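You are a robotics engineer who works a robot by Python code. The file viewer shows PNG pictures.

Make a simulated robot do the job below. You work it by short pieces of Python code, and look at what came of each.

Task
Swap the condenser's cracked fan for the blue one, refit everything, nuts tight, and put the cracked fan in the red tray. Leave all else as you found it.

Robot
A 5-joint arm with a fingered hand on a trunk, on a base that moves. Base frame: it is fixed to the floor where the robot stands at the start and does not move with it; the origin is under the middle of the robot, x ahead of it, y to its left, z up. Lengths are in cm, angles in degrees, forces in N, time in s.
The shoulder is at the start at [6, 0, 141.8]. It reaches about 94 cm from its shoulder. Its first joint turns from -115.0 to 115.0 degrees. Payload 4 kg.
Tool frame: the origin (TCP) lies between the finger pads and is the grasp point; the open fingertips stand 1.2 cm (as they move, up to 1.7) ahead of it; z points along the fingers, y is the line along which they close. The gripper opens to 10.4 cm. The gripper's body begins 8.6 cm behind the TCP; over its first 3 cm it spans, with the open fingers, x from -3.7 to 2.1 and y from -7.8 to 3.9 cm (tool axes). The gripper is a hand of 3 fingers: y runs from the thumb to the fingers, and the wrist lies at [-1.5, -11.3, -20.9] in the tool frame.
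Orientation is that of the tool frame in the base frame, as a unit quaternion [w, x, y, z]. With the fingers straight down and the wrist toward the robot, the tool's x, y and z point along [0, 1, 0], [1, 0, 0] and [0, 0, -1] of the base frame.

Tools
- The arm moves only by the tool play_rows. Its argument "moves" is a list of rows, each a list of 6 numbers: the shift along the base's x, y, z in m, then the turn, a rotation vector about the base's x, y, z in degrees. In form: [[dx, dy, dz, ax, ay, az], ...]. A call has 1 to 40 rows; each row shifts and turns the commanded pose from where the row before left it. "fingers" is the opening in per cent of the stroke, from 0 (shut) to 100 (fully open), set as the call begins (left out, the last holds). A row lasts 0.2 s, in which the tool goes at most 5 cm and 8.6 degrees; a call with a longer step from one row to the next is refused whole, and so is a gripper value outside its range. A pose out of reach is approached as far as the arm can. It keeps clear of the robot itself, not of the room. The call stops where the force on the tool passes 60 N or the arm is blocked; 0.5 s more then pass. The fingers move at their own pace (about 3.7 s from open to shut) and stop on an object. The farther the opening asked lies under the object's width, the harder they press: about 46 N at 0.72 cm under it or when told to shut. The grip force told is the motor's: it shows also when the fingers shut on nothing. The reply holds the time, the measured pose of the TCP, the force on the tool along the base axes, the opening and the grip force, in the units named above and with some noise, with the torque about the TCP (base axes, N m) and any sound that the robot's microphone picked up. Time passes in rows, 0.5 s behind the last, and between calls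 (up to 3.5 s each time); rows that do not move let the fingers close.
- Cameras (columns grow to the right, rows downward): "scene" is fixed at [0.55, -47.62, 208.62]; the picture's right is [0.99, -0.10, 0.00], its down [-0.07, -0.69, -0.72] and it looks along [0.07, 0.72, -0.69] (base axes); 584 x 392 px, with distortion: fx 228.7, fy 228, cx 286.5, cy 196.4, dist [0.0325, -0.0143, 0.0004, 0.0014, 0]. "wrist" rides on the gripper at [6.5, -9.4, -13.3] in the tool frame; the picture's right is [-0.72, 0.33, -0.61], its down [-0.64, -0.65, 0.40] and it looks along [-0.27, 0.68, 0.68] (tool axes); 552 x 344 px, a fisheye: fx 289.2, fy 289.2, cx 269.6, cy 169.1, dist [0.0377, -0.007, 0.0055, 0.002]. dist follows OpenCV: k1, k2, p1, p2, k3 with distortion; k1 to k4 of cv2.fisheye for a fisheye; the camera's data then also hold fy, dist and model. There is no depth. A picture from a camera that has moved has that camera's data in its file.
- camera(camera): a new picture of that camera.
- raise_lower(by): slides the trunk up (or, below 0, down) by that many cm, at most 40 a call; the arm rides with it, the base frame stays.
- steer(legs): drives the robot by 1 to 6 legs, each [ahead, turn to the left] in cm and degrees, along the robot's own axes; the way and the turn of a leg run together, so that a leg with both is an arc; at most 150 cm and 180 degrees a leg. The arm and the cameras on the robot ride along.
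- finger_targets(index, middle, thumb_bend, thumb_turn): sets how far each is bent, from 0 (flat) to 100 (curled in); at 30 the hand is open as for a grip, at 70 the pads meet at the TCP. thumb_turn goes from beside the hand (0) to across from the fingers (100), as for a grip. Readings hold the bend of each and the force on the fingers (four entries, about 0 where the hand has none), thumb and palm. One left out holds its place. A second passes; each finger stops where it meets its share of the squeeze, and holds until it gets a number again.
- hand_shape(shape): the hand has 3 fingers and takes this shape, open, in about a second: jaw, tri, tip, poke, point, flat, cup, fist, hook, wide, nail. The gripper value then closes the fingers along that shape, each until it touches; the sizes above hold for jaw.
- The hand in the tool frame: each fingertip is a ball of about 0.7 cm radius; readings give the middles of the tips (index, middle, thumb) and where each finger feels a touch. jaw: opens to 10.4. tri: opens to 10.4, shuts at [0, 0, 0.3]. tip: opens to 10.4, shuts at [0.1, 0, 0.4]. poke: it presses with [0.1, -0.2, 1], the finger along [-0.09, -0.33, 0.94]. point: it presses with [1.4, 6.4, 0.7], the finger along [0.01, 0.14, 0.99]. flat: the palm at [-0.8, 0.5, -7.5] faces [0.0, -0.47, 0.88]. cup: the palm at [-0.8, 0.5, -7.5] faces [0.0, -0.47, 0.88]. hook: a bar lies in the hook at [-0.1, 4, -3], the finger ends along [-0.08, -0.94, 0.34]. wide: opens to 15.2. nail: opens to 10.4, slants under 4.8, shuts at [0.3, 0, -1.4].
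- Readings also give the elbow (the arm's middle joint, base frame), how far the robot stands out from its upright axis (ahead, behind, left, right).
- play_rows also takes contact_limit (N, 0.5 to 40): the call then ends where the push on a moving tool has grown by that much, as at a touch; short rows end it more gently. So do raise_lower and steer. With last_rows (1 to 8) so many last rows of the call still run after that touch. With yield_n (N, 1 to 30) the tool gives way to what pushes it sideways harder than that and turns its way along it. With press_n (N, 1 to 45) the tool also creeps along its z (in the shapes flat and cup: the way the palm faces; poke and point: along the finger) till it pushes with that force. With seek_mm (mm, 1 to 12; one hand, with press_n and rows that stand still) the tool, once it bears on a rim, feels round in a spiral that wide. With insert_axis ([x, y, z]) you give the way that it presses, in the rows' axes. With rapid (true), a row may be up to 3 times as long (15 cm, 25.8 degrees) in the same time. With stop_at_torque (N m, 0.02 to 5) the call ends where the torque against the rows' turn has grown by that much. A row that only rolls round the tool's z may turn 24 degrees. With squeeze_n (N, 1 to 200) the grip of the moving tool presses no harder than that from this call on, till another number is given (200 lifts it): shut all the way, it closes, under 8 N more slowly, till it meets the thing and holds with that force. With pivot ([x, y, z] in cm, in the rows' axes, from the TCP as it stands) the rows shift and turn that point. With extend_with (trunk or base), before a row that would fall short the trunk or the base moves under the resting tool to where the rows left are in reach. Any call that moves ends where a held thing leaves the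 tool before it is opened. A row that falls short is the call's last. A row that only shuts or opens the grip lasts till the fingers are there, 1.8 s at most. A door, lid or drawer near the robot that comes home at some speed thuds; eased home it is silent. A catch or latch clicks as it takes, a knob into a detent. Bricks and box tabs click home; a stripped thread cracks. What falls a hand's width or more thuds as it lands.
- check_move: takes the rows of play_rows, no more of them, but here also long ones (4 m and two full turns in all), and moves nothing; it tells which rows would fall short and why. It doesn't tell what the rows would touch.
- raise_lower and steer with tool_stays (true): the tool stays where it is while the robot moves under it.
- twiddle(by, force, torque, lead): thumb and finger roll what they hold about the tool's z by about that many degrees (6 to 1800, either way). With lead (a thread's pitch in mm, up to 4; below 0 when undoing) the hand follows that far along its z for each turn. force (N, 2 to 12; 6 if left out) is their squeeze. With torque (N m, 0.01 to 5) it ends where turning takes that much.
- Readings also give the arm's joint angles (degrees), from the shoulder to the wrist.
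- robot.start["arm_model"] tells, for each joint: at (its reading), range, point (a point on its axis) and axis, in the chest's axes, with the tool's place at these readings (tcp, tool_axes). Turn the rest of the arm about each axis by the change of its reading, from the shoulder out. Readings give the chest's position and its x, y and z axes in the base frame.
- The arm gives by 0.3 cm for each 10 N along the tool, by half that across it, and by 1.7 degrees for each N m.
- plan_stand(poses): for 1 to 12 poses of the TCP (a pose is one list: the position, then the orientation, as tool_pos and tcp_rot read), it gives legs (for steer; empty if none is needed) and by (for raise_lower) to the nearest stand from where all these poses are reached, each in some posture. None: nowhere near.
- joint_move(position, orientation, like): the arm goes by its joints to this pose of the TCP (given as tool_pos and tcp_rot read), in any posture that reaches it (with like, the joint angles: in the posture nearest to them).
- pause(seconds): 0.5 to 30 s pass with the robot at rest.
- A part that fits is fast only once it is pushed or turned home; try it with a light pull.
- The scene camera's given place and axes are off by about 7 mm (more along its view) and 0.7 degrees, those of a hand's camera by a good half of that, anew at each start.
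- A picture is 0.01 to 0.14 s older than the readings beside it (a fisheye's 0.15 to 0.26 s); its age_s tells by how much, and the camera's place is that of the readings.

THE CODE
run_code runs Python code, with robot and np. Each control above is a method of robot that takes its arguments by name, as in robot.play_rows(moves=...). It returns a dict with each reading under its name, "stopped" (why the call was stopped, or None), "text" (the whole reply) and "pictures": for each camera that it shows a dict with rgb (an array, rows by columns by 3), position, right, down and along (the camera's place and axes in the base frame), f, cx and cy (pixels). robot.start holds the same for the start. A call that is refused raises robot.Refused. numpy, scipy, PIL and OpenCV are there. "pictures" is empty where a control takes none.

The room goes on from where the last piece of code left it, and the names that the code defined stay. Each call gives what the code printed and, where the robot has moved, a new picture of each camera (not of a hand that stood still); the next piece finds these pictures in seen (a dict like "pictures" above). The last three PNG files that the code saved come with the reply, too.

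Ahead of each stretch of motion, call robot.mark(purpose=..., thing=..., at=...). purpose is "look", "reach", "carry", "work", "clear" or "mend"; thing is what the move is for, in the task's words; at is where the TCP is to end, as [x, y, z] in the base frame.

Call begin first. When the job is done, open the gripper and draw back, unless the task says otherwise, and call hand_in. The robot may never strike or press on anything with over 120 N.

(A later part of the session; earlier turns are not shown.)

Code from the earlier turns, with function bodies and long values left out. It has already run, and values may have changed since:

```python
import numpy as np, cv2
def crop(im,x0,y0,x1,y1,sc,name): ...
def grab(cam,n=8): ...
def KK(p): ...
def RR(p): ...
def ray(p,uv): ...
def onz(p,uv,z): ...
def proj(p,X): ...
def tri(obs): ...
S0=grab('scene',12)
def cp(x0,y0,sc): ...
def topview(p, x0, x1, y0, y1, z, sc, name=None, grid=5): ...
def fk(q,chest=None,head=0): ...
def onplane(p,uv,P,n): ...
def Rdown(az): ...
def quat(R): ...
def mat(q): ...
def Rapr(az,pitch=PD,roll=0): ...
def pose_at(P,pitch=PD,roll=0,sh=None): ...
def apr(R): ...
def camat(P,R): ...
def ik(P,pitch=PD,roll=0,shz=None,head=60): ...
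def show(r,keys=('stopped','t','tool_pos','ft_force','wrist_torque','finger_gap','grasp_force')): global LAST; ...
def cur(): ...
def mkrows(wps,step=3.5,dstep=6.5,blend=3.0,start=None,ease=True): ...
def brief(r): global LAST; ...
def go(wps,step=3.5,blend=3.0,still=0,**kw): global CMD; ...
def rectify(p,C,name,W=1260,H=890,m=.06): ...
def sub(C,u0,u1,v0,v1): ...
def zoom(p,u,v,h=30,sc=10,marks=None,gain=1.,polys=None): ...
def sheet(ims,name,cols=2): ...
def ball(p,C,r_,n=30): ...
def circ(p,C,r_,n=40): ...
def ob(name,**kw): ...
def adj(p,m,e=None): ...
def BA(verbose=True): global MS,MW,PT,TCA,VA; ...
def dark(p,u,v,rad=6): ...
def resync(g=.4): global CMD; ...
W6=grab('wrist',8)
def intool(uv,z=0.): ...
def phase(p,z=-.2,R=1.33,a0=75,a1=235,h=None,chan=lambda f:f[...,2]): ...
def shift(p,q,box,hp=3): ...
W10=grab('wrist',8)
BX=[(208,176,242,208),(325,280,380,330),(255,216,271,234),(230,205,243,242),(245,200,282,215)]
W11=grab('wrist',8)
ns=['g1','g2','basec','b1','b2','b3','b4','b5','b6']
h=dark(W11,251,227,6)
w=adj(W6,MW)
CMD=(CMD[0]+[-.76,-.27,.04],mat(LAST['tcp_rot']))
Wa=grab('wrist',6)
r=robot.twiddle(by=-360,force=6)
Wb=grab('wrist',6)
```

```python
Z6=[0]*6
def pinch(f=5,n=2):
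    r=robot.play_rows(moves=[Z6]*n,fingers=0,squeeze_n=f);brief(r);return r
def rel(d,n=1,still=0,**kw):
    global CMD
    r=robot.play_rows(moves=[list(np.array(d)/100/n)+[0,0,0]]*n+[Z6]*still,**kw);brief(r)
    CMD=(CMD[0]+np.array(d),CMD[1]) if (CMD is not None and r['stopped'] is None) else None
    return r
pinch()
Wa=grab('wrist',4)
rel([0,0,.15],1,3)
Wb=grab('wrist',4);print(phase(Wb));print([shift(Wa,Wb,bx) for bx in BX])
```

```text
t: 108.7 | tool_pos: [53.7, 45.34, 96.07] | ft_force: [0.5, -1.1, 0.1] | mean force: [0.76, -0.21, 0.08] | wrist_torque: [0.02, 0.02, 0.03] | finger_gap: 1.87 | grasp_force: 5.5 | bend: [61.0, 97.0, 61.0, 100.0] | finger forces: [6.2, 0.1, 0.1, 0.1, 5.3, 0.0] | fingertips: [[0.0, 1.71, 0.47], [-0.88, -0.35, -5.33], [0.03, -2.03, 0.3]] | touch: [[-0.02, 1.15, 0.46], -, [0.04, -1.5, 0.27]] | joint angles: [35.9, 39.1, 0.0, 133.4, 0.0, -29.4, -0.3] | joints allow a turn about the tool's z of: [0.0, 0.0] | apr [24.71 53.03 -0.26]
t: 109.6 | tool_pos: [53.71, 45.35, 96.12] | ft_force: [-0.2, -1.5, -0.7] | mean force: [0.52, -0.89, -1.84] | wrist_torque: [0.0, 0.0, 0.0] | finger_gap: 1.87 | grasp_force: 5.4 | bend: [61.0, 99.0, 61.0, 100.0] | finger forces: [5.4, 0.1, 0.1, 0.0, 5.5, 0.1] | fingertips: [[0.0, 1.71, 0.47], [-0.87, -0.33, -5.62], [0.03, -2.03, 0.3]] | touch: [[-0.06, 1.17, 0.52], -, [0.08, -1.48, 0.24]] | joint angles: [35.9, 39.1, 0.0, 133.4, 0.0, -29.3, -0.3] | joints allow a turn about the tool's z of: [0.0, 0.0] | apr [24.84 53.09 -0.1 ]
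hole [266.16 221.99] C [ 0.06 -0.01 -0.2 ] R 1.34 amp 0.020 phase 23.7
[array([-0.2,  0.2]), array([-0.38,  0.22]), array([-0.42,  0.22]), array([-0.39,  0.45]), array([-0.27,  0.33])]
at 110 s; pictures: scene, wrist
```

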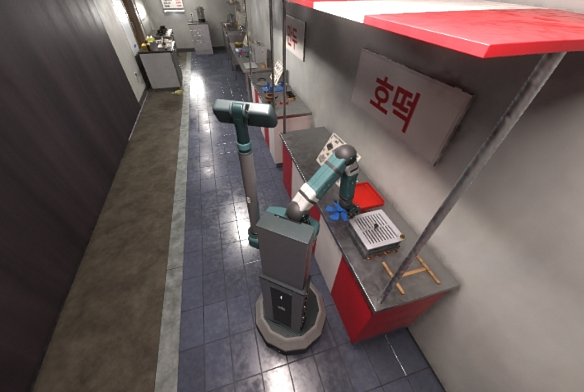

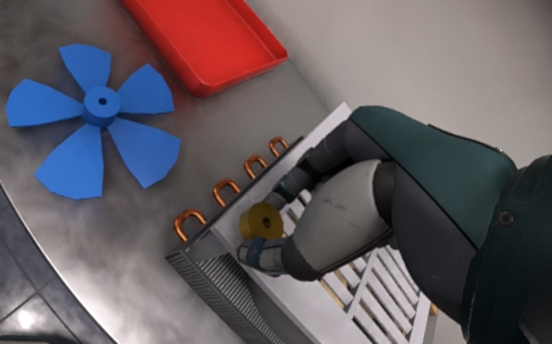

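```python
def undo(by=-360,up=.14,f=6):
    Wa=grab('wrist',3)
    r=robot.twiddle(by=by,force=f);brief(r)
    Wb=grab('wrist',3);print(phase(Wb,h=dark(Wb,265,222,8)));print([shift(Wa,Wb,bx) for bx in BX[:3]])
    sheet([zoom(p,258,226,40,7,gain=1.6) for p in(Wa,Wb)],'a.png',2)
    if up and r['stopped'] is None:
        pinch();r=rel([0,0,up],1,3)
    return r
r=undo()
```

```text
t: 132.1 | tool_pos: [53.64, 45.35, 96.23] | ft_force: [0.8, 0.1, 0.6] | wrist_torque: [0.01, -0.01, 0.03] | finger_gap: 2.58 | grasp_force: 0.0 | bend: [57.0, 94.0, 58.0, 100.0] | finger forces: [0.0, 0.0, 0.1, 0.0, 0.0, 0.1] | fingertips: [[0.01, 2.19, 0.49], [-0.85, -0.46, -4.88], [-0.09, -2.59, 0.4]] | joint angles: [35.9, 38.8, 0.0, 133.5, 0.0, -29.2, -0.3] | fingers rolled: -358.0 | strokes: 11 | apr [24.71 53.03 -0.26]
hole [265.76 222.19] C [ 0.08 -0.04 -0.2 ] R 1.34 amp 0.020 phase 22.8
[array([-0.86, -0.22]), array([-1.25, -0.52]), array([-0.48,  0.  ])]
t: 133.5 | tool_pos: [53.64, 45.36, 96.22] | ft_force: [0.3, 0.8, 0.4] | mean force: [-0.26, 0.04, -0.02] | wrist_torque: [0.02, 0.01, 0.05] | finger_gap: 2.23 | grasp_force: 4.8 | bend: [62.0, 97.0, 61.0, 100.0] | finger forces: [4.7, 0.0, 0.0, 0.0, 4.6, 0.0] | fingertips: [[0.14, 1.77, 0.41], [-0.87, -0.33, -5.28], [-0.01, -2.0, 0.33]] | touch: [[-0.05, 1.19, 0.44], -, [0.05, -1.39, 0.25]] | joint angles: [35.9, 38.9, 0.0, 133.5, 0.0, -29.3, -0.3] | joints allow a turn about the tool's z of: [0.0, 0.0] | apr [24.71 53.03 -0.26]
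t: 134.4 | tool_pos: [53.66, 45.19, 96.46] | ft_force: [-0.2, 0.0, -0.9] | mean force: [-0.29, -0.13, -0.5] | wrist_torque: [-0.02, 0.0, -0.01] | finger_gap: 2.22 | grasp_force: 5.3 | bend: [62.0, 100.0, 61.0, 100.0] | finger forces: [4.4, 0.0, 0.0, 0.0, 4.7, 0.0] | fingertips: [[0.14, 1.77, 0.41], [-0.72, -0.23, -5.69], [-0.01, -2.0, 0.33]] | touch: [[0.08, 1.19, 0.38], -, [0.12, -1.48, 0.3]] | joint angles: [35.9, 38.6, 0.0, 133.5, 0.0, -29.1, -0.3] | joints allow a turn about the tool's z of: [0.0, 0.0] | apr [24.71 53.03 -0.26]
at 134 s; pictures: scene, wrist, a.png
```

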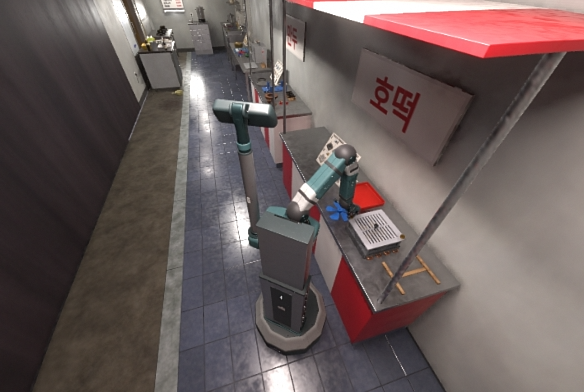

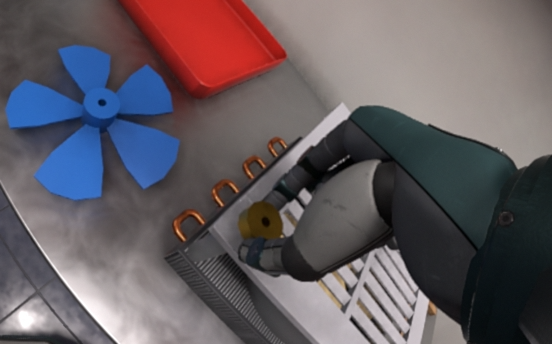

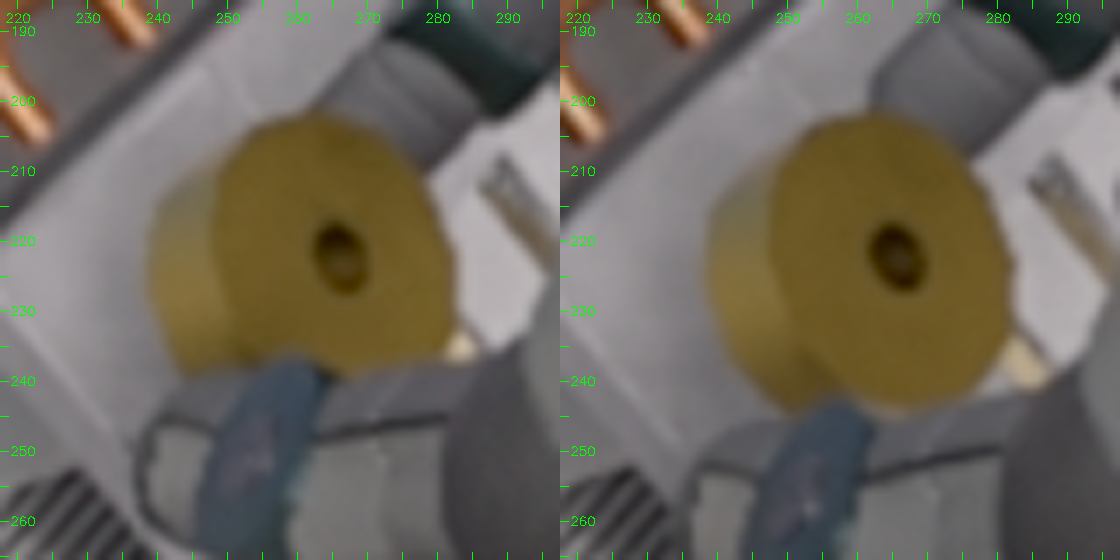

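```python
A_rest=np.array([53.66,45.33,96.23])
robot.mark(purpose='carry',thing='near brass nut',at=[49.5,36,83.3])
r=rel([0,0,1.8],5,0,contact_limit=2.5)
WA1=grab('wrist',8);print(phase(WA1,h=dark(WA1,265,222,8)))
sheet([zoom(WA1,250,226,45,10,gain=1.4)],'a.png',1)
```

```text
t: 135.8 | tool_pos: [53.57, 45.24, 98.18] | ft_force: [0.4, -0.2, -0.4] | wrist_torque: [-0.02, -0.02, 0.0] | finger_gap: 2.22 | grasp_force: 5.4 | bend: [62.0, 100.0, 61.0, 100.0] | finger forces: [4.5, 0.0, 0.0, 0.0, 4.6, 0.0] | fingertips: [[0.14, 1.77, 0.41], [-0.72, -0.23, -5.69], [-0.01, -2.0, 0.33]] | touch: [[-0.04, 1.26, 0.37], -, [0.1, -1.46, 0.32]] | joint angles: [35.9, 35.1, 0.0, 134.6, 0.0, -26.6, -0.2] | joints allow a turn about the tool's z of: [0.0, 0.0] | apr [24.84 53.09 -0.1 ]
hole [265.27 221.2 ] C [ 0.13 -0.01 -0.2 ] R 1.34 amp 0.026 phase 1.8
at 136 s; pictures: scene, wrist, a.png
```

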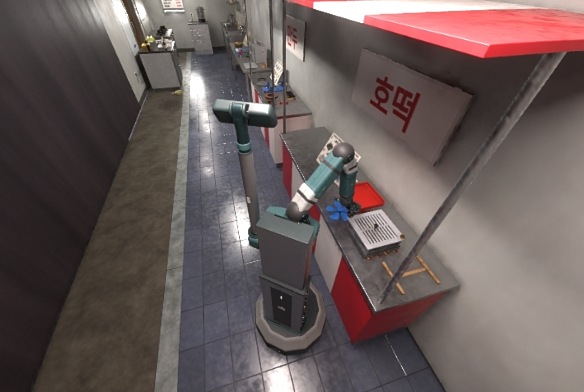

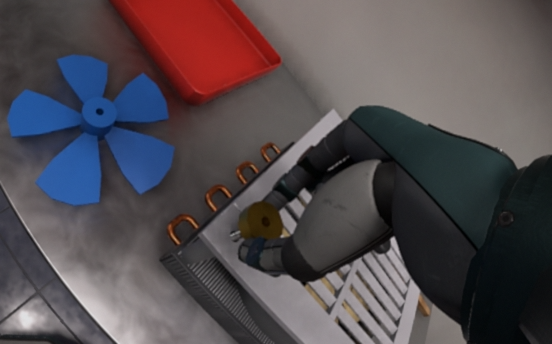

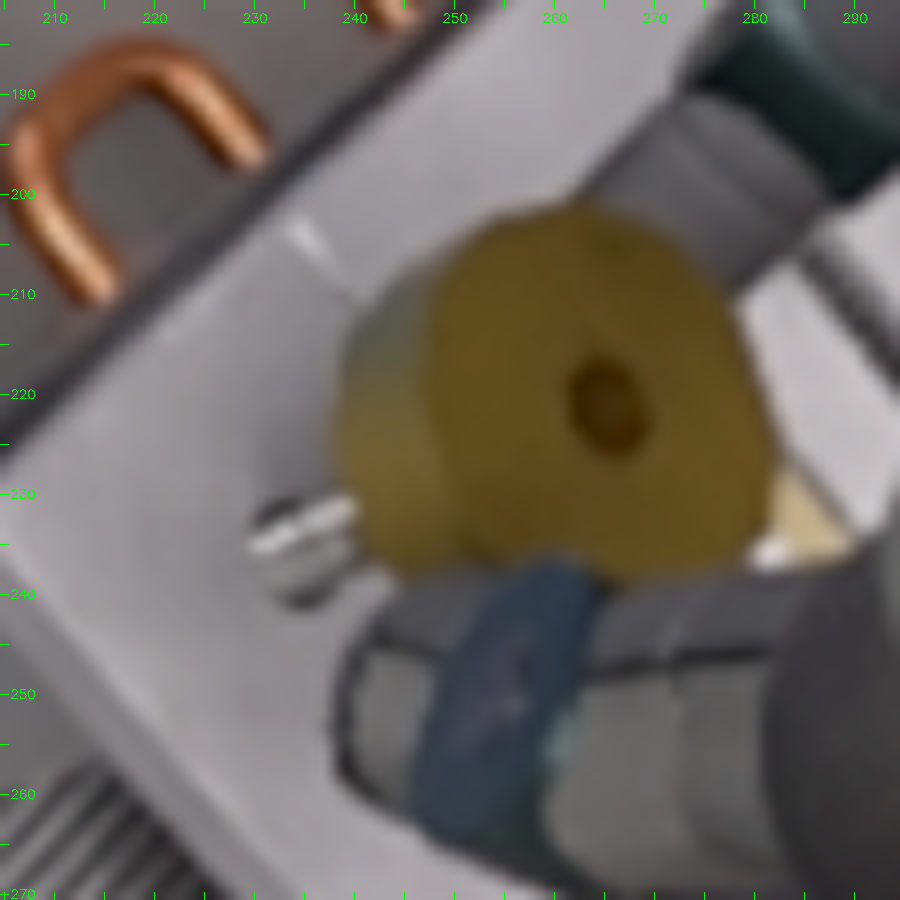

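```python
resync()
robot.mark(purpose='carry',thing='near brass nut',at=[55,8,83.4])
go([[54,41,101],[55,11,101],[55,8,95],[55,8,84.3]],step=4.5,blend=5)
resync(.3)
r=rel([0,0,-1.3],5,0,contact_limit=1.5)
WA2=grab('wrist',8)
```

```text
t: 139.0 | tool_pos: [55.0, 8.02, 84.25] | ft_force: [-0.7, 0.1, -0.1] | wrist_torque: [0.01, 0.04, -0.04] | finger_gap: 2.22 | grasp_force: 4.9 | bend: [62.0, 100.0, 61.0, 100.0] | finger forces: [4.7, 0.0, 0.1, 0.0, 4.6, 0.0] | fingertips: [[0.14, 1.77, 0.41], [-0.72, -0.23, -5.69], [-0.01, -2.0, 0.33]] | touch: [[0.02, 1.18, 0.41], -, [0.01, -1.47, 0.31]] | joint angles: [85.9, 61.0, 0.0, 122.7, 0.0, -40.7, -0.1] | joints allow a turn about the tool's z of: [0.0, 0.0] | apr [-25.2   53.15  -0.06]
  err [ 0.    0.02 -0.05]
t: 140.6 | tool_pos: [55.09, 8.07, 83.3] | ft_force: [-0.2, 0.2, 0.3] | wrist_torque: [-0.01, -0.04, 0.04] | finger_gap: 2.22 | grasp_force: 4.5 | bend: [62.0, 100.0, 61.0, 100.0] | finger forces: [6.4, 0.0, 0.1, 0.0, 4.9, 0.1] | fingertips: [[0.14, 1.77, 0.41], [-0.72, -0.23, -5.69], [-0.01, -2.0, 0.33]] | touch: [[0.09, 1.39, 0.63], -, [0.07, -1.35, 0.39]] | joint angles: [85.9, 63.0, 0.0, 121.4, 0.0, -41.4, -0.1] | joints allow a turn about the tool's z of: [0.0, 0.0] | stopped in row 5: the force on the tool changed by as much as was asked; the commanded pose now lies on the row's line, as far along as the tool got | apr [-25.15  53.     0.  ]
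at 141 s; pictures: scene, wrist
```

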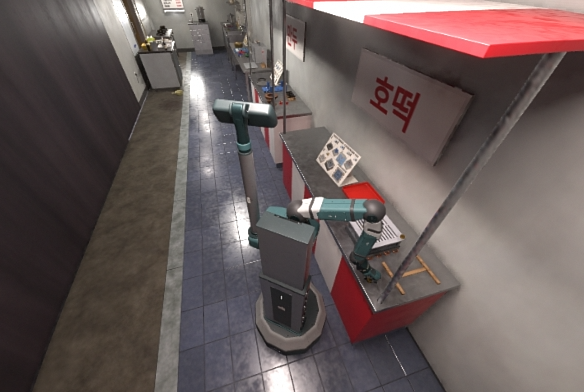

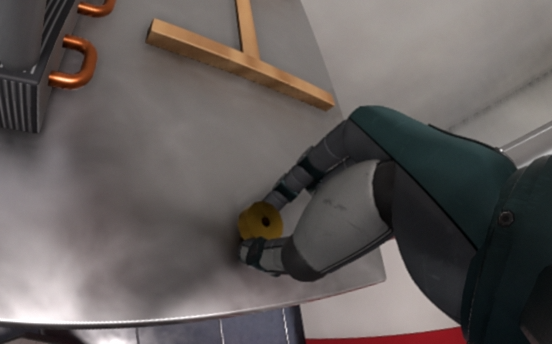

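```python
NA_park=np.array([55.05,8.04,83.33])
robot.mark(purpose='clear',thing='near brass nut',at=[55,8,88])
brief(robot.play_rows(moves=[Z6],fingers=40))
WA3=grab('wrist',4);print(phase(WA3,h=dark(WA3,265,222,8)))
robot.mark(purpose='reach',thing='far brass nut',at=[79.7,27.5,96])
go([[55.05,8.05,92],[60,11,103],[77,25.5,103],[79.7,27.5,99]],step=4.5,blend=5)
WB0=grab('wrist',8);w=adj(WB0,MW)
sheet([zoom(w,255,232,60,8,gain=1.3,marks=proj(w,[PT['nutB']]))],'a.png',1)
```

```text
t: 142.1 | tool_pos: [55.08, 8.08, 83.31] | ft_force: [-0.3, 0.2, -0.5] | mean force: [-0.01, -0.02, 0.33] | wrist_torque: [0.01, 0.01, -0.01] | finger_gap: 4.17 | grasp_force: 0.2 | bend: [54.0, 93.0, 54.0, 100.0] | finger forces: [0.1, 0.0, 0.1, 0.1, 0.0, 0.0] | fingertips: [[0.06, 2.81, 0.42], [-0.8, -0.37, -4.74], [0.03, -2.93, 0.29]] | joint angles: [85.9, 63.0, 0.0, 121.4, 0.0, -41.3, 0.0] | joints allow a turn about the tool's z of: [0.0, 0.0] | apr [-25.2   53.15  -0.06]
hole [265.12 221.72] C [ 0.13 -0.05 -0.2 ] R 1.35 amp 0.018 phase 29.2
t: 145.0 | tool_pos: [79.62, 27.51, 98.96] | ft_force: [0.2, -0.4, 0.2] | wrist_torque: [-0.01, -0.05, -0.02] | finger_gap: 4.17 | grasp_force: 0.1 | bend: [54.0, 93.0, 54.0, 100.0] | finger forces: [0.0, 0.0, 0.1, 0.0, 0.0, 0.1] | fingertips: [[0.06, 2.81, 0.42], [-0.85, -0.39, -4.71], [0.03, -2.93, 0.29]] | joint angles: [60.3, 52.3, 0.0, 89.6, 0.0, 1.1, -0.1] | joints allow a turn about the tool's z of: [0.0, 0.0] | apr [ 0.52 53.08  0.14]
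  err [-0.08  0.01 -0.04]
at 145 s; pictures: scene, wrist, a.png
```

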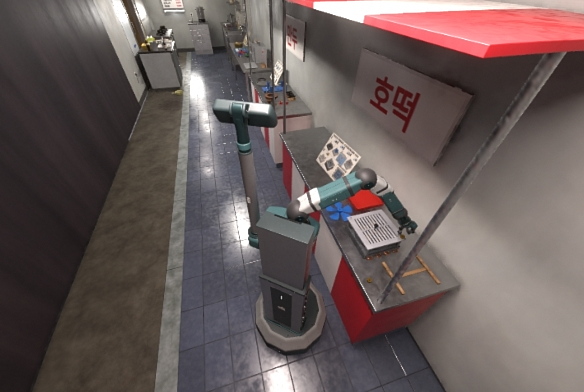

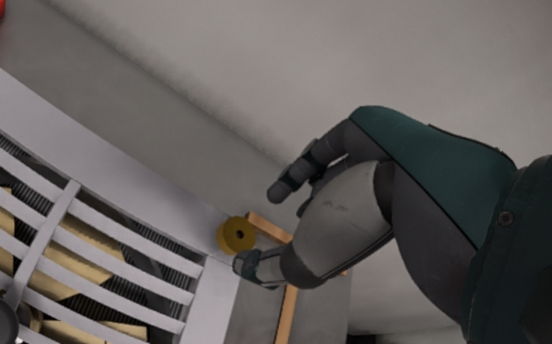

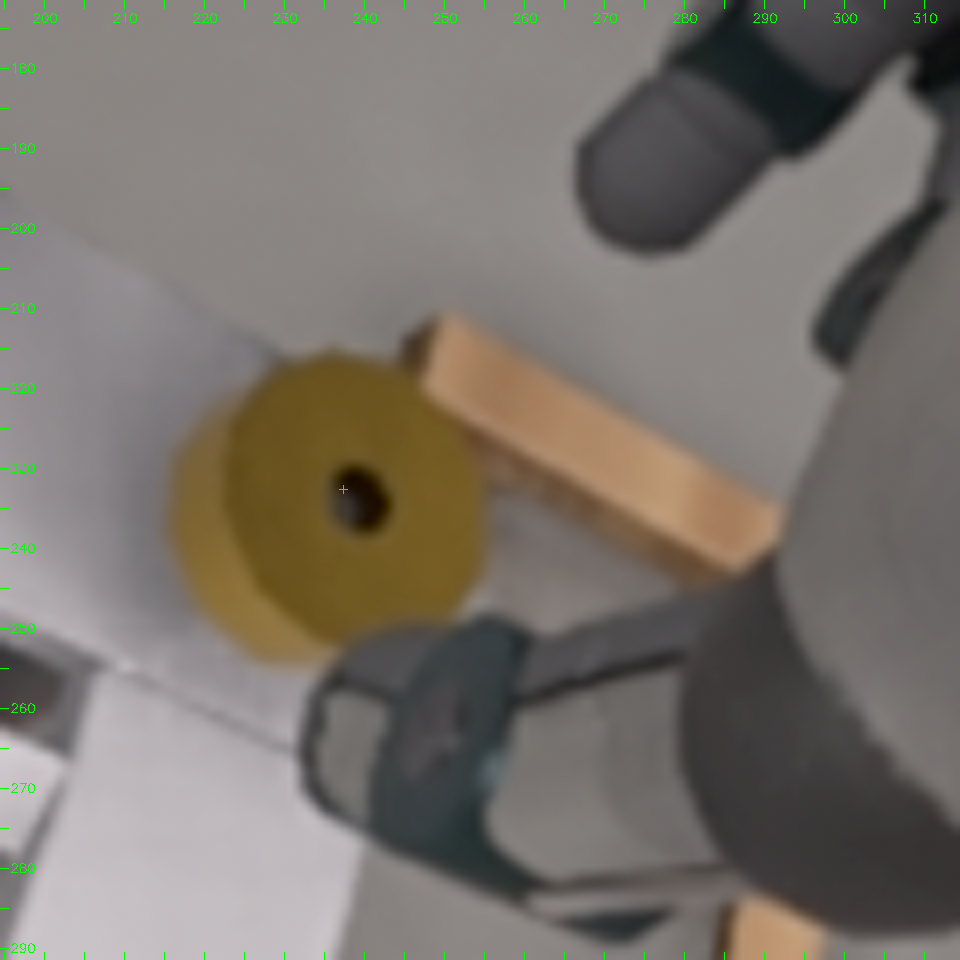

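```python
def cyl(p,C,R,H,sg=-1): return [circ(p,C,R,48),circ(p,np.array(C)+[0,0,sg*H],R,48)]
hh=(265.12,221.72)
sheet([zoom(WA3,258,226,30,10,gain=1.4,polys=cyl(TCA,intool(hh,1.22-H),1.35,H,1)) for H in(1.2,1.4)],'a.png',2)
w=adj(WB0,MW)
for z in(95.8,96.0): print(onz(w,(239.3,233.9),z))
```

```text
[79.71 27.35 95.8 ]
[79.59 27.43 96.  ]
at 145 s; pictures: a.png
```

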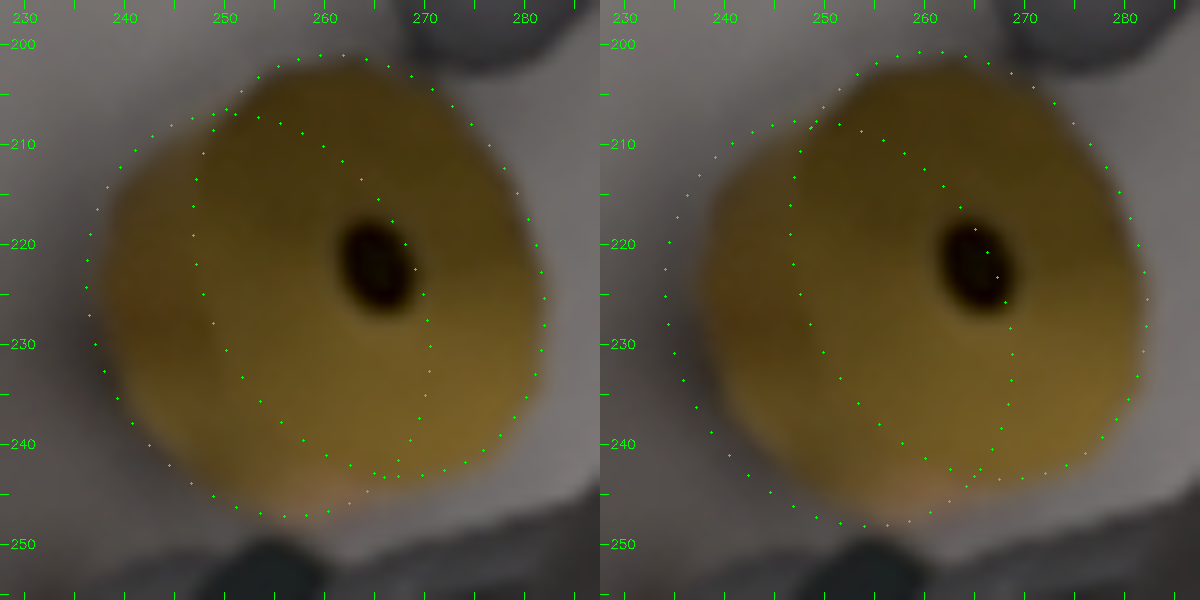

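```python
resync(.4)
go([[79.6,27.33,97.2],[79.6,27.33,95.88]],step=.7,blend=.5,fingers=35)
Wa=grab('wrist',4);print(phase(Wa,h=dark(Wa,265,222,8)));WB1=Wa
robot.mark(purpose='work',thing='far brass nut',at=[79.6,27.33,96.3])
r=undo(-360,0,8)
```

```text
t: 146.5 | tool_pos: [79.59, 27.26, 95.8] | ft_force: [1.1, -0.5, 0.0] | wrist_torque: [0.0, 0.0, 0.01] | finger_gap: 3.67 | grasp_force: 0.1 | bend: [56.0, 93.0, 56.0, 100.0] | finger forces: [0.1, 0.0, 0.1, 0.1, 0.1, 0.1] | fingertips: [[-0.07, 2.46, 0.43], [-0.91, -0.48, -4.68], [-0.02, -2.62, 0.28]] | joint angles: [60.4, 56.2, 0.0, 88.4, 0.0, -1.7, -0.1] | joints allow a turn about the tool's z of: [0.0, 0.0] | apr [ 0.23 52.92 -0.13]
  err [-0.01 -0.07 -0.08]
hole [263.01 221.6 ] C [ 0.26 -0.14 -0.2 ] R 1.35 amp 0.012 phase 21.3
t: 171.2 | tool_pos: [79.56, 27.25, 95.8] | ft_force: [0.1, 0.0, -0.4] | mean force: [-0.2, 0.01, 0.08] | wrist_torque: [-0.01, 0.01, 0.01] | finger_gap: 3.16 | grasp_force: 0.0 | bend: [58.0, 95.0, 57.0, 100.0] | finger forces: [0.0, 0.1, 0.0, 0.0, 0.0, 0.0] | fingertips: [[0.14, 2.17, 0.32], [-0.81, -0.27, -5.01], [-0.03, -2.46, 0.29]] | joint angles: [60.5, 56.2, 0.0, 88.4, 0.0, -1.7, -0.1] | fingers rolled: -357.0 | strokes: 11 | apr [ 0.23 52.92 -0.13]
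hole [266.16 219.92] C [ 0.11  0.11 -0.2 ] R 1.37 amp 0.016 phase 6.4
[array([4.19, 0.21]), array([ 0.54, -0.71]), array([ 3.17, -1.66])]
at 171 s; pictures: scene, wrist, a.png
```

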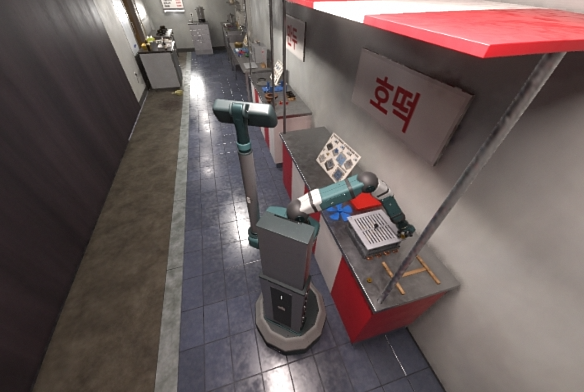

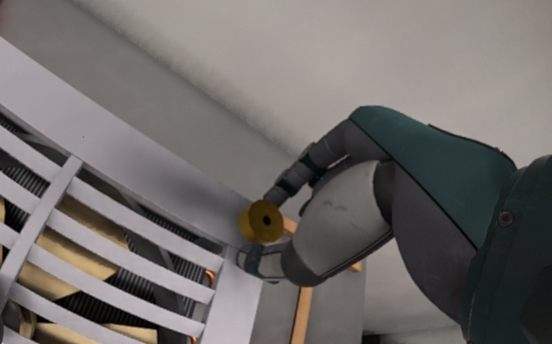

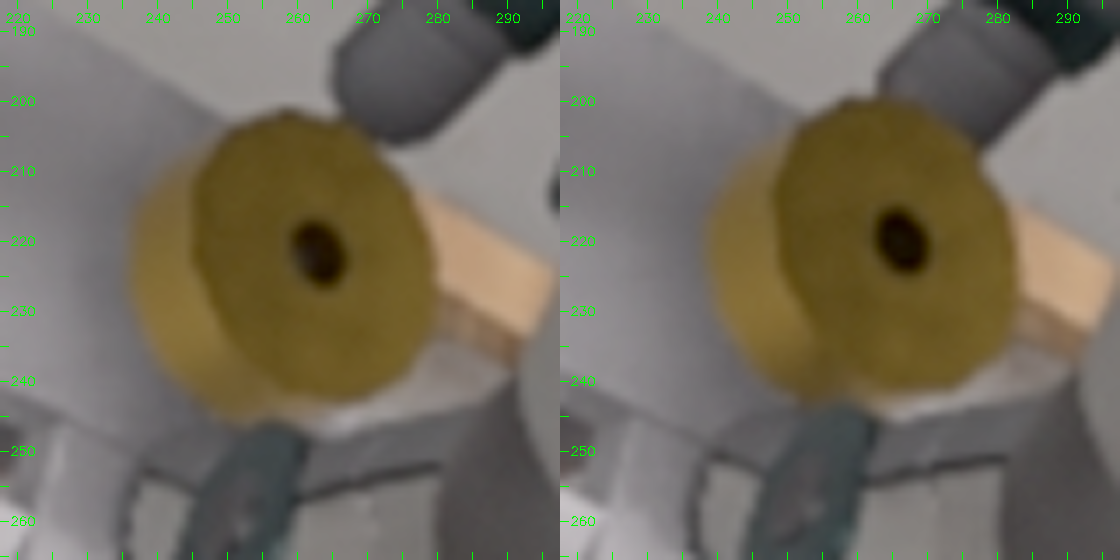

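```python
BX=[(195,235,228,300),(50,145,100,200),(255,213,273,232)]
print([shift(WB1,seen['wrist'],bx) for bx in BX])
rel([0,0,.2])
r=undo(-360,0)
r=undo(-360,.15)
```

```text
[array([ 1.24, -0.8 ]), array([ 0.37, -1.79]), array([ 3.19, -1.61])]
t: 171.8 | tool_pos: [79.66, 27.27, 95.97] | ft_force: [0.2, 0.1, -1.1] | wrist_torque: [0.01, 0.03, 0.01] | finger_gap: 3.17 | grasp_force: 0.1 | bend: [57.0, 93.0, 57.0, 100.0] | finger forces: [0.0, 0.1, 0.0, 0.1, 0.0, 0.0] | fingertips: [[0.09, 2.33, 0.37], [-0.87, -0.39, -4.72], [-0.03, -2.46, 0.29]] | joint angles: [60.5, 55.9, 0.0, 88.5, 0.0, -1.5, -0.2] | joints allow a turn about the tool's z of: [0.0, 0.0] | apr [ 0.23 52.92 -0.13]
t: 198.1 | tool_pos: [79.66, 27.28, 95.99] | ft_force: [-0.1, -0.7, 1.0] | mean force: [0.79, -0.37, 0.18] | wrist_torque: [0.06, 0.02, 0.02] | finger_gap: 3.03 | grasp_force: 0.1 | bend: [58.0, 94.0, 57.0, 100.0] | finger forces: [0.0, 0.1, 0.1, 0.0, 0.0, 0.1] | fingertips: [[0.09, 2.15, 0.4], [-0.82, -0.31, -4.79], [-0.11, -2.44, 0.32]] | joint angles: [60.4, 55.9, 0.0, 88.5, 0.0, -1.5, -0.1] | fingers rolled: -359.0 | strokes: 12 | apr [ 0.23 52.92 -0.13]
hole [265.33 220.57] C [ 0.15  0.03 -0.2 ] R 1.38 amp 0.013 phase 11.5
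[array([-0.71,  0.46]), array([0.05, 1.19]), array([-0.02,  0.13])]
t: 224.5 | tool_pos: [79.66, 27.28, 95.99] | ft_force: [-0.7, -0.2, 0.0] | mean force: [0.57, 0.05, 0.08] | wrist_torque: [0.0, 0.0, 0.0] | finger_gap: 2.95 | grasp_force: 0.0 | bend: [58.0, 94.0, 57.0, 100.0] | finger forces: [0.0, 0.0, 0.0, 0.1, 0.0, 0.0] | fingertips: [[0.16, 2.25, 0.42], [-0.82, -0.31, -4.79], [-0.2, -2.4, 0.27]] | joint angles: [60.4, 55.9, 0.0, 88.5, 0.0, -1.5, -0.1] | fingers rolled: -358.0 | strokes: 12 | apr [ 0.23 52.92 -0.13]
hole [266.59 219.87] C [ 0.09  0.13 -0.2 ] R 1.39 amp 0.012 phase 25.0
[array([ 0.  , -0.16]), array([ 0.08, -0.15]), array([ 1.26, -0.72])]
t: 225.8 | tool_pos: [79.67, 27.28, 95.99] | ft_force: [-0.1, 0.0, -0.5] | mean force: [0.24, 0.19, -0.01] | wrist_torque: [0.03, -0.03, -0.01] | finger_gap: 2.13 | grasp_force: 5.3 | bend: [61.0, 96.0, 60.0, 100.0] | finger forces: [5.4, 0.0, 0.1, 0.0, 5.1, 0.0] | fingertips: [[-0.04, 1.73, 0.44], [-0.9, -0.42, -5.3], [-0.04, -2.02, 0.25]] | touch: [[0.08, 1.2, 0.4], -, [0.03, -1.37, 0.4]] | joint angles: [60.4, 55.9, 0.0, 88.5, 0.0, -1.5, -0.1] | joints allow a turn about the tool's z of: [0.0, 0.0] | apr [ 0.23 52.92 -0.13]
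t: 226.8 | tool_pos: [79.57, 27.29, 96.15] | ft_force: [-0.1, 0.2, -1.6] | mean force: [0.18, 0.25, -1.43] | wrist_torque: [0.0, -0.03, 0.03] | finger_gap: 1.95 | grasp_force: 5.0 | bend: [61.0, 99.0, 62.0, 100.0] | finger forces: [4.7, 0.0, 0.1, 0.0, 4.8, 0.1] | fingertips: [[-0.04, 1.73, 0.44], [-0.97, -0.28, -5.73], [-0.04, -2.02, 0.25]] | touch: [[-0.05, 1.21, 0.41], -, [0.02, -1.45, 0.37]] | joint angles: [60.4, 55.8, 0.0, 88.5, 0.0, -1.4, -0.1] | joints allow a turn about the tool's z of: [0.0, 0.0] | apr [ 0.23 52.92 -0.13]
at 227 s; pictures: scene, wrist, a.png
```

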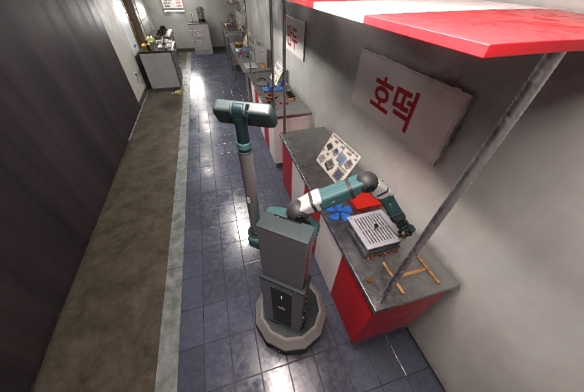

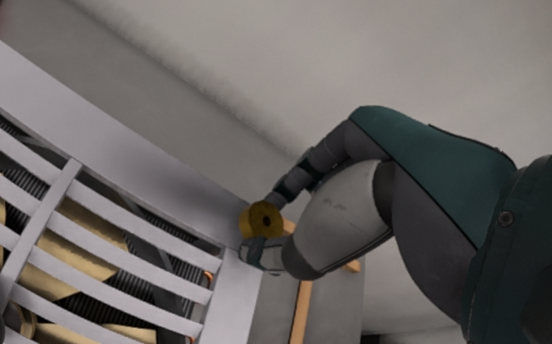

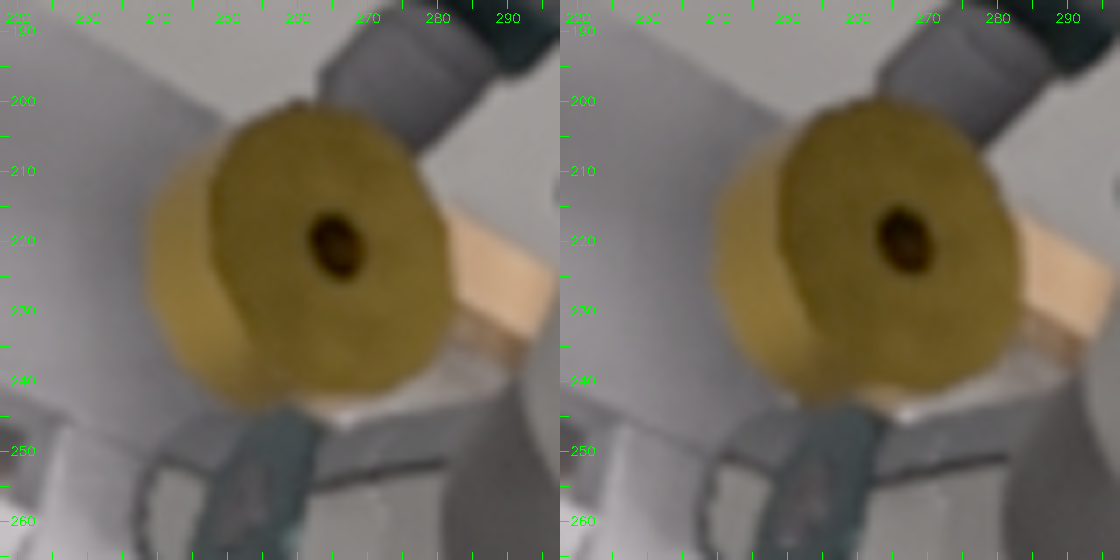

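```python
r=undo(-270,.15)
```

```text
t: 245.4 | tool_pos: [79.59, 27.26, 96.2] | ft_force: [0.5, -0.2, -0.5] | wrist_torque: [-0.02, -0.03, 0.02] | finger_gap: 2.75 | grasp_force: 0.0 | bend: [58.0, 95.0, 58.0, 100.0] | finger forces: [0.0, 0.0, 0.0, 0.1, 0.0, 0.0] | fingertips: [[0.02, 2.08, 0.39], [-0.87, -0.28, -5.03], [-0.07, -2.51, 0.33]] | joint angles: [60.4, 55.8, 0.0, 88.5, 0.0, -1.4, -0.1] | fingers rolled: -269.0 | strokes: 9 | apr [ 0.23 52.92 -0.13]
hole [266.04 221.14] C [ 0.09  0.03 -0.2 ] R 1.36 amp 0.019 phase 15.3
[array([-0.47,  0.12]), array([-0.26,  0.32]), array([0.07, 0.52])]
t: 246.7 | tool_pos: [79.59, 27.27, 96.19] | ft_force: [-0.5, 0.1, -0.2] | mean force: [0.03, -0.07, 0.19] | wrist_torque: [0.02, 0.02, 0.01] | finger_gap: 1.97 | grasp_force: 5.0 | bend: [61.0, 97.0, 61.0, 100.0] | finger forces: [5.3, 0.0, 0.0, 0.0, 5.2, 0.0] | fingertips: [[0.08, 1.67, 0.39], [-0.81, -0.37, -5.34], [-0.07, -2.02, 0.34]] | touch: [[-0.14, 1.23, 0.39], -, [0.08, -1.37, 0.31]] | joint angles: [60.4, 55.8, 0.0, 88.5, 0.0, -1.4, -0.1] | joints allow a turn about the tool's z of: [0.0, 0.0] | apr [ 0.23 52.92 -0.13]
t: 247.6 | tool_pos: [79.68, 27.33, 96.29] | ft_force: [0.7, 0.5, 0.6] | mean force: [0.9, 0.28, 0.02] | wrist_torque: [-0.01, 0.01, 0.0] | finger_gap: 1.93 | grasp_force: 5.0 | bend: [61.0, 99.0, 61.0, 100.0] | finger forces: [5.5, 0.0, 0.1, 0.1, 5.1, 0.0] | fingertips: [[0.08, 1.67, 0.39], [-0.74, -0.35, -5.63], [0.0, -1.89, 0.31]] | touch: [[-0.03, 1.3, 0.42], -, [0.11, -1.34, 0.31]] | joint angles: [60.4, 55.5, 0.0, 88.7, 0.0, -1.3, -0.1] | joints allow a turn about the tool's z of: [0.0, 0.0] | apr [ 0.23 52.92 -0.13]
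at 248 s; pictures: scene, wrist, a.png
```

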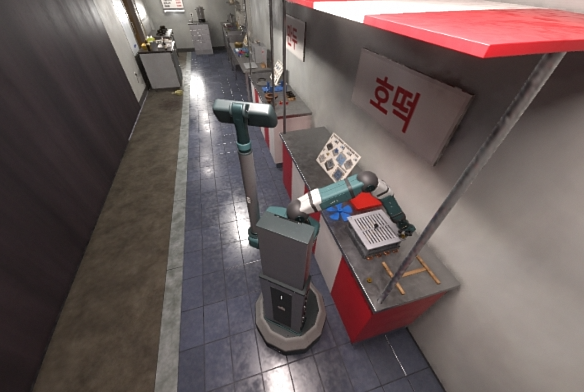

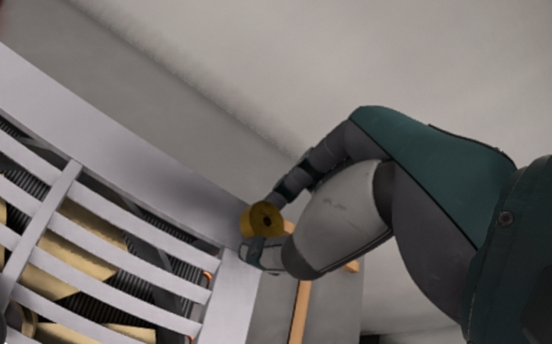

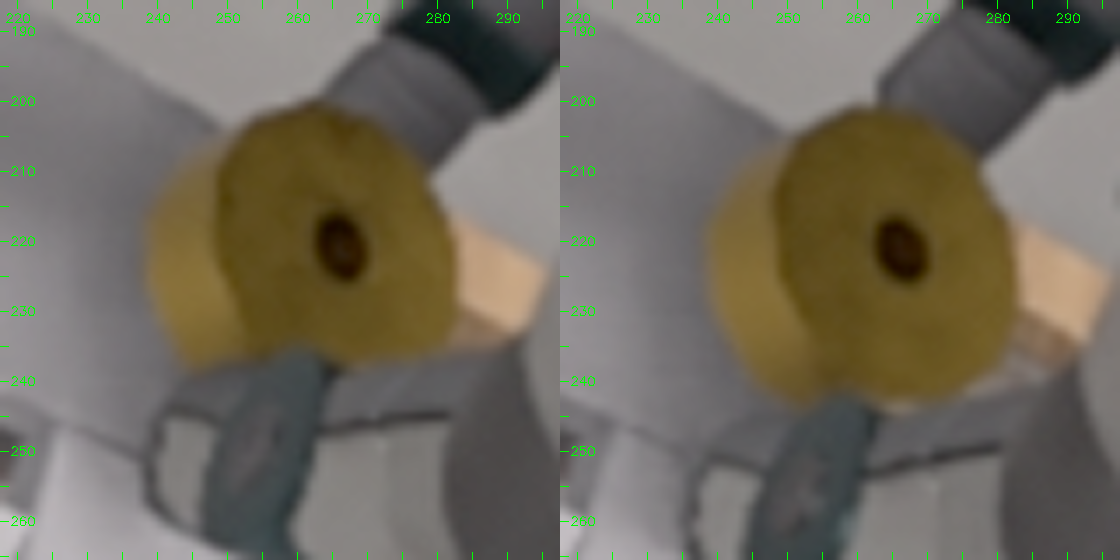

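```python
B_rest=np.array([79.62,27.28,96.17])
robot.mark(purpose='carry',thing='far brass nut',at=[61,6,83.4])
r=rel([0,0,1.6],4,0,contact_limit=2.5)
WB2=grab('wrist',8);print(phase(WB2,h=dark(WB2,265,222,8)))
if r['stopped'] is None:
    resync(.3)
    go([[79,26.5,101.5],[62,7,99],[61,6,93],[61,6,84.0]],step=4.5,blend=4)
    resync(.3)
    r=rel([0,0,-.9],4,0,contact_limit=1.5)
    WB3=grab('wrist',8)
    sheet([zoom(WB2,250,226,45,6,gain=1.4),zoom(WB3,250,226,45,6,gain=1.4)],'a.png',2)
```

```text
t: 248.8 | tool_pos: [79.6, 27.39, 97.97] | ft_force: [0.0, 0.2, 0.0] | wrist_torque: [-0.02, -0.02, 0.0] | finger_gap: 1.93 | grasp_force: 4.4 | bend: [61.0, 99.0, 61.0, 100.0] | finger forces: [5.4, 0.0, 0.0, 0.1, 5.4, 0.0] | fingertips: [[0.08, 1.67, 0.39], [-0.74, -0.35, -5.63], [0.0, -1.89, 0.31]] | touch: [[-0.09, 1.32, 0.45], -, [0.05, -1.43, 0.32]] | joint angles: [60.4, 53.5, 0.0, 89.4, 0.0, 0.0, -0.1] | joints allow a turn about the tool's z of: [0.0, 0.0] | apr [ 0.23 52.92 -0.13]
hole [266.5  220.23] C [ 0.08  0.11 -0.2 ] R 1.33 amp 0.018 phase 15.3
t: 251.5 | tool_pos: [61.06, 5.99, 83.81] | ft_force: [0.1, -0.1, -1.1] | wrist_torque: [0.01, -0.01, -0.05] | finger_gap: 1.93 | grasp_force: 4.9 | bend: [61.0, 99.0, 61.0, 100.0] | finger forces: [5.3, 0.0, 0.0, 0.0, 5.3, 0.0] | fingertips: [[0.08, 1.67, 0.39], [-0.74, -0.35, -5.63], [0.0, -1.89, 0.31]] | touch: [[-0.12, 1.26, 0.43], -, [0.05, -1.43, 0.27]] | joint angles: [85.1, 63.2, 0.0, 111.1, 0.0, -31.4, 0.0] | joints allow a turn about the tool's z of: [0.0, 0.0] | apr [-24.49  53.     0.  ]
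  err [ 0.06 -0.01 -0.19]
t: 252.9 | tool_pos: [61.03, 5.97, 83.2] | ft_force: [-0.5, 0.9, 0.3] | wrist_torque: [0.01, -0.04, -0.01] | finger_gap: 1.94 | grasp_force: 4.7 | bend: [61.0, 99.0, 62.0, 100.0] | finger forces: [6.5, 0.0, 0.0, 0.0, 5.6, 0.0] | fingertips: [[0.08, 1.67, 0.39], [-0.74, -0.35, -5.63], [-0.01, -1.99, 0.32]] | touch: [[0.04, 1.34, 0.6], -, [0.03, -1.46, 0.31]] | joint angles: [85.1, 64.2, 0.0, 110.5, 0.0, -31.7, 0.0] | joints allow a turn about the tool's z of: [0.0, 0.0] | stopped in row 4: the force on the tool changed by as much as was asked; the commanded pose now lies on the row's line, as far along as the tool got | apr [-24.44  52.84   0.06]
at 253 s; pictures: scene, wrist, a.png
```

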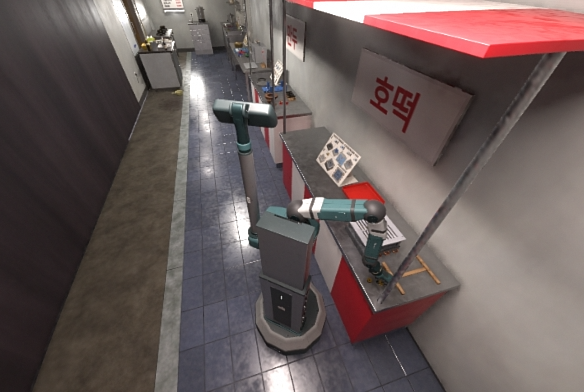

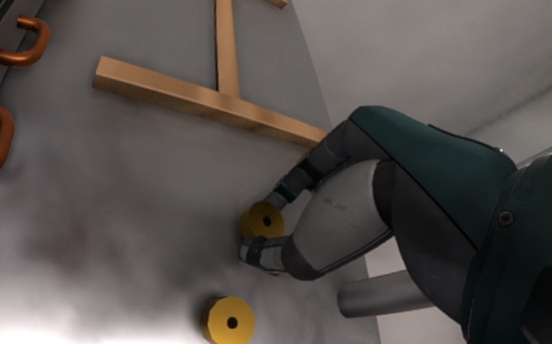

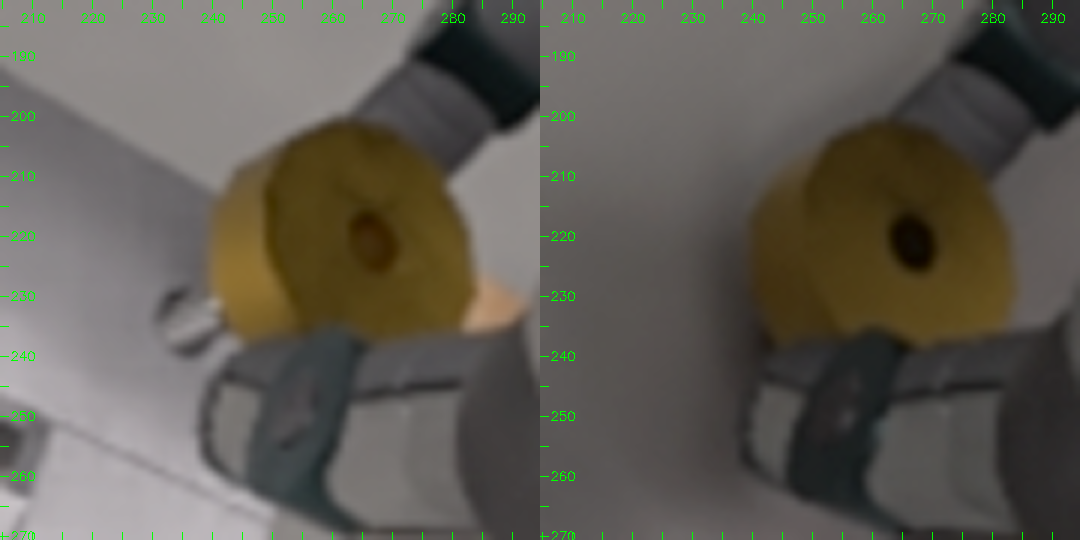

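```python
NB_park=np.array([61.03,5.98,83.25])
robot.mark(purpose='clear',thing='far brass nut',at=[61,6,88])
brief(robot.play_rows(moves=[Z6],fingers=36))
WB4=grab('wrist',4);print(phase(WB4,h=dark(WB4,265,222,8)))
robot.mark(purpose='reach',thing='grille',at=[66.7,36.3,98])
go([[61.03,6,93],[62,14,104],[66.7,36.3,104.5]],step=4.5,blend=6)
WK0=grab('wrist',8);w=adj(WK0,MW)
sheet([zoom(w,235,232,60,8,gain=1.5,marks=proj(w,[[66.75,36.33,z] for z in(94.6,96,97,98,99,100)]))],'a.png',1)
```

```text
t: 254.2 | tool_pos: [61.03, 5.96, 83.18] | ft_force: [-0.5, 0.1, 0.2] | mean force: [-0.18, -0.11, 0.48] | wrist_torque: [0.02, 0.02, -0.01] | finger_gap: 3.88 | grasp_force: 0.1 | bend: [55.0, 94.0, 56.0, 100.0] | finger forces: [0.0, 0.0, 0.0, 0.1, 0.0, 0.1] | fingertips: [[-0.07, 2.73, 0.44], [-0.83, -0.3, -4.77], [0.02, -2.67, 0.35]] | joint angles: [85.1, 64.2, 0.0, 110.5, 0.0, -31.7, 0.0] | joints allow a turn about the tool's z of: [0.0, 0.0] | apr [-24.49  53.     0.  ]
hole [266.05 221.65] C [ 0.07  0.   -0.2 ] R 1.35 amp 0.006 phase 20.5
t: 257.1 | tool_pos: [66.78, 36.23, 104.67] | ft_force: [-0.5, 0.3, 0.4] | wrist_torque: [-0.02, 0.0, -0.01] | finger_gap: 3.87 | grasp_force: 0.1 | bend: [55.0, 93.0, 56.0, 100.0] | finger forces: [0.0, 0.1, 0.1, 0.0, 0.0, 0.0] | fingertips: [[-0.07, 2.73, 0.44], [-0.85, -0.39, -4.7], [0.02, -2.67, 0.35]] | joint angles: [50.8, 32.1, 0.0, 117.9, 0.0, -7.0, 0.0] | joints allow a turn about the tool's z of: [0.0, 0.0] | apr [ 9.91 53.    0.  ]
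  err [ 0.08 -0.07  0.17]
at 257 s; pictures: scene, wrist, a.png
```

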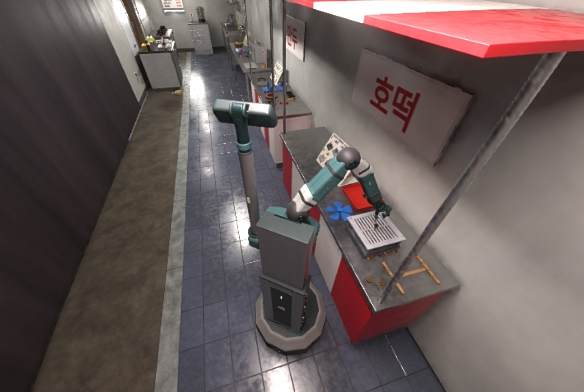

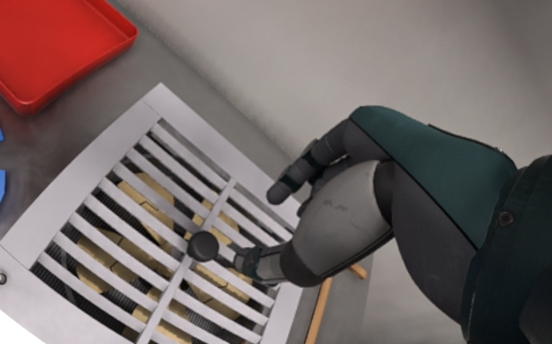

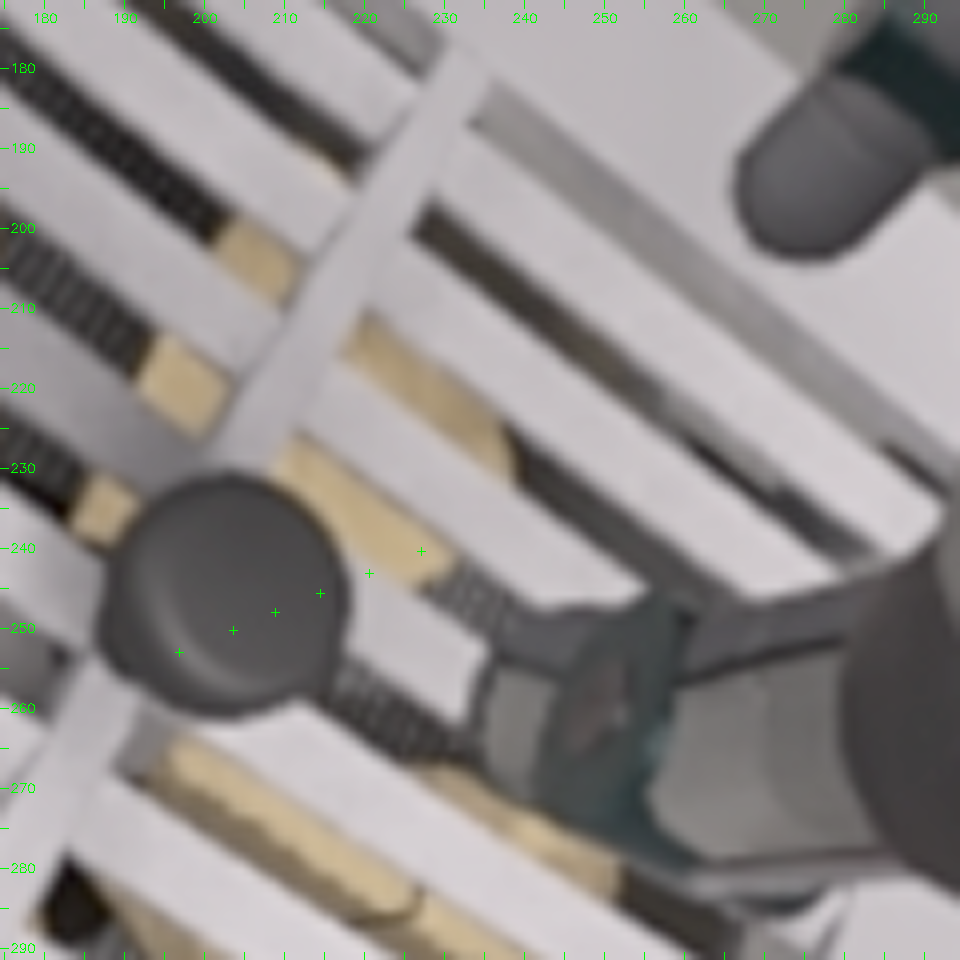

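```python
S1=grab('scene',12)
topview(w,48,86,18,56,94.6,26,'a.png',2)
sheet([zoom(S0,376,226,14,20,gain=1.3),zoom(S1,376,226,14,20,gain=1.3),zoom(WK0,200,248,28,10,gain=2),zoom(WA1,385,245,28,10,gain=2)],'b.png',2)
print([shift(S0,S1,bx) for bx in[(345,212,358,226),(395,230,408,244),(362,242,376,254),(375,205,388,216)]])
```

```text
[array([-0.36, -0.2 ]), array([ 1.48, -0.83]), array([-0.01,  0.01]), array([7.19, 8.7 ])]
at 257 s; pictures: a.png, b.png
```

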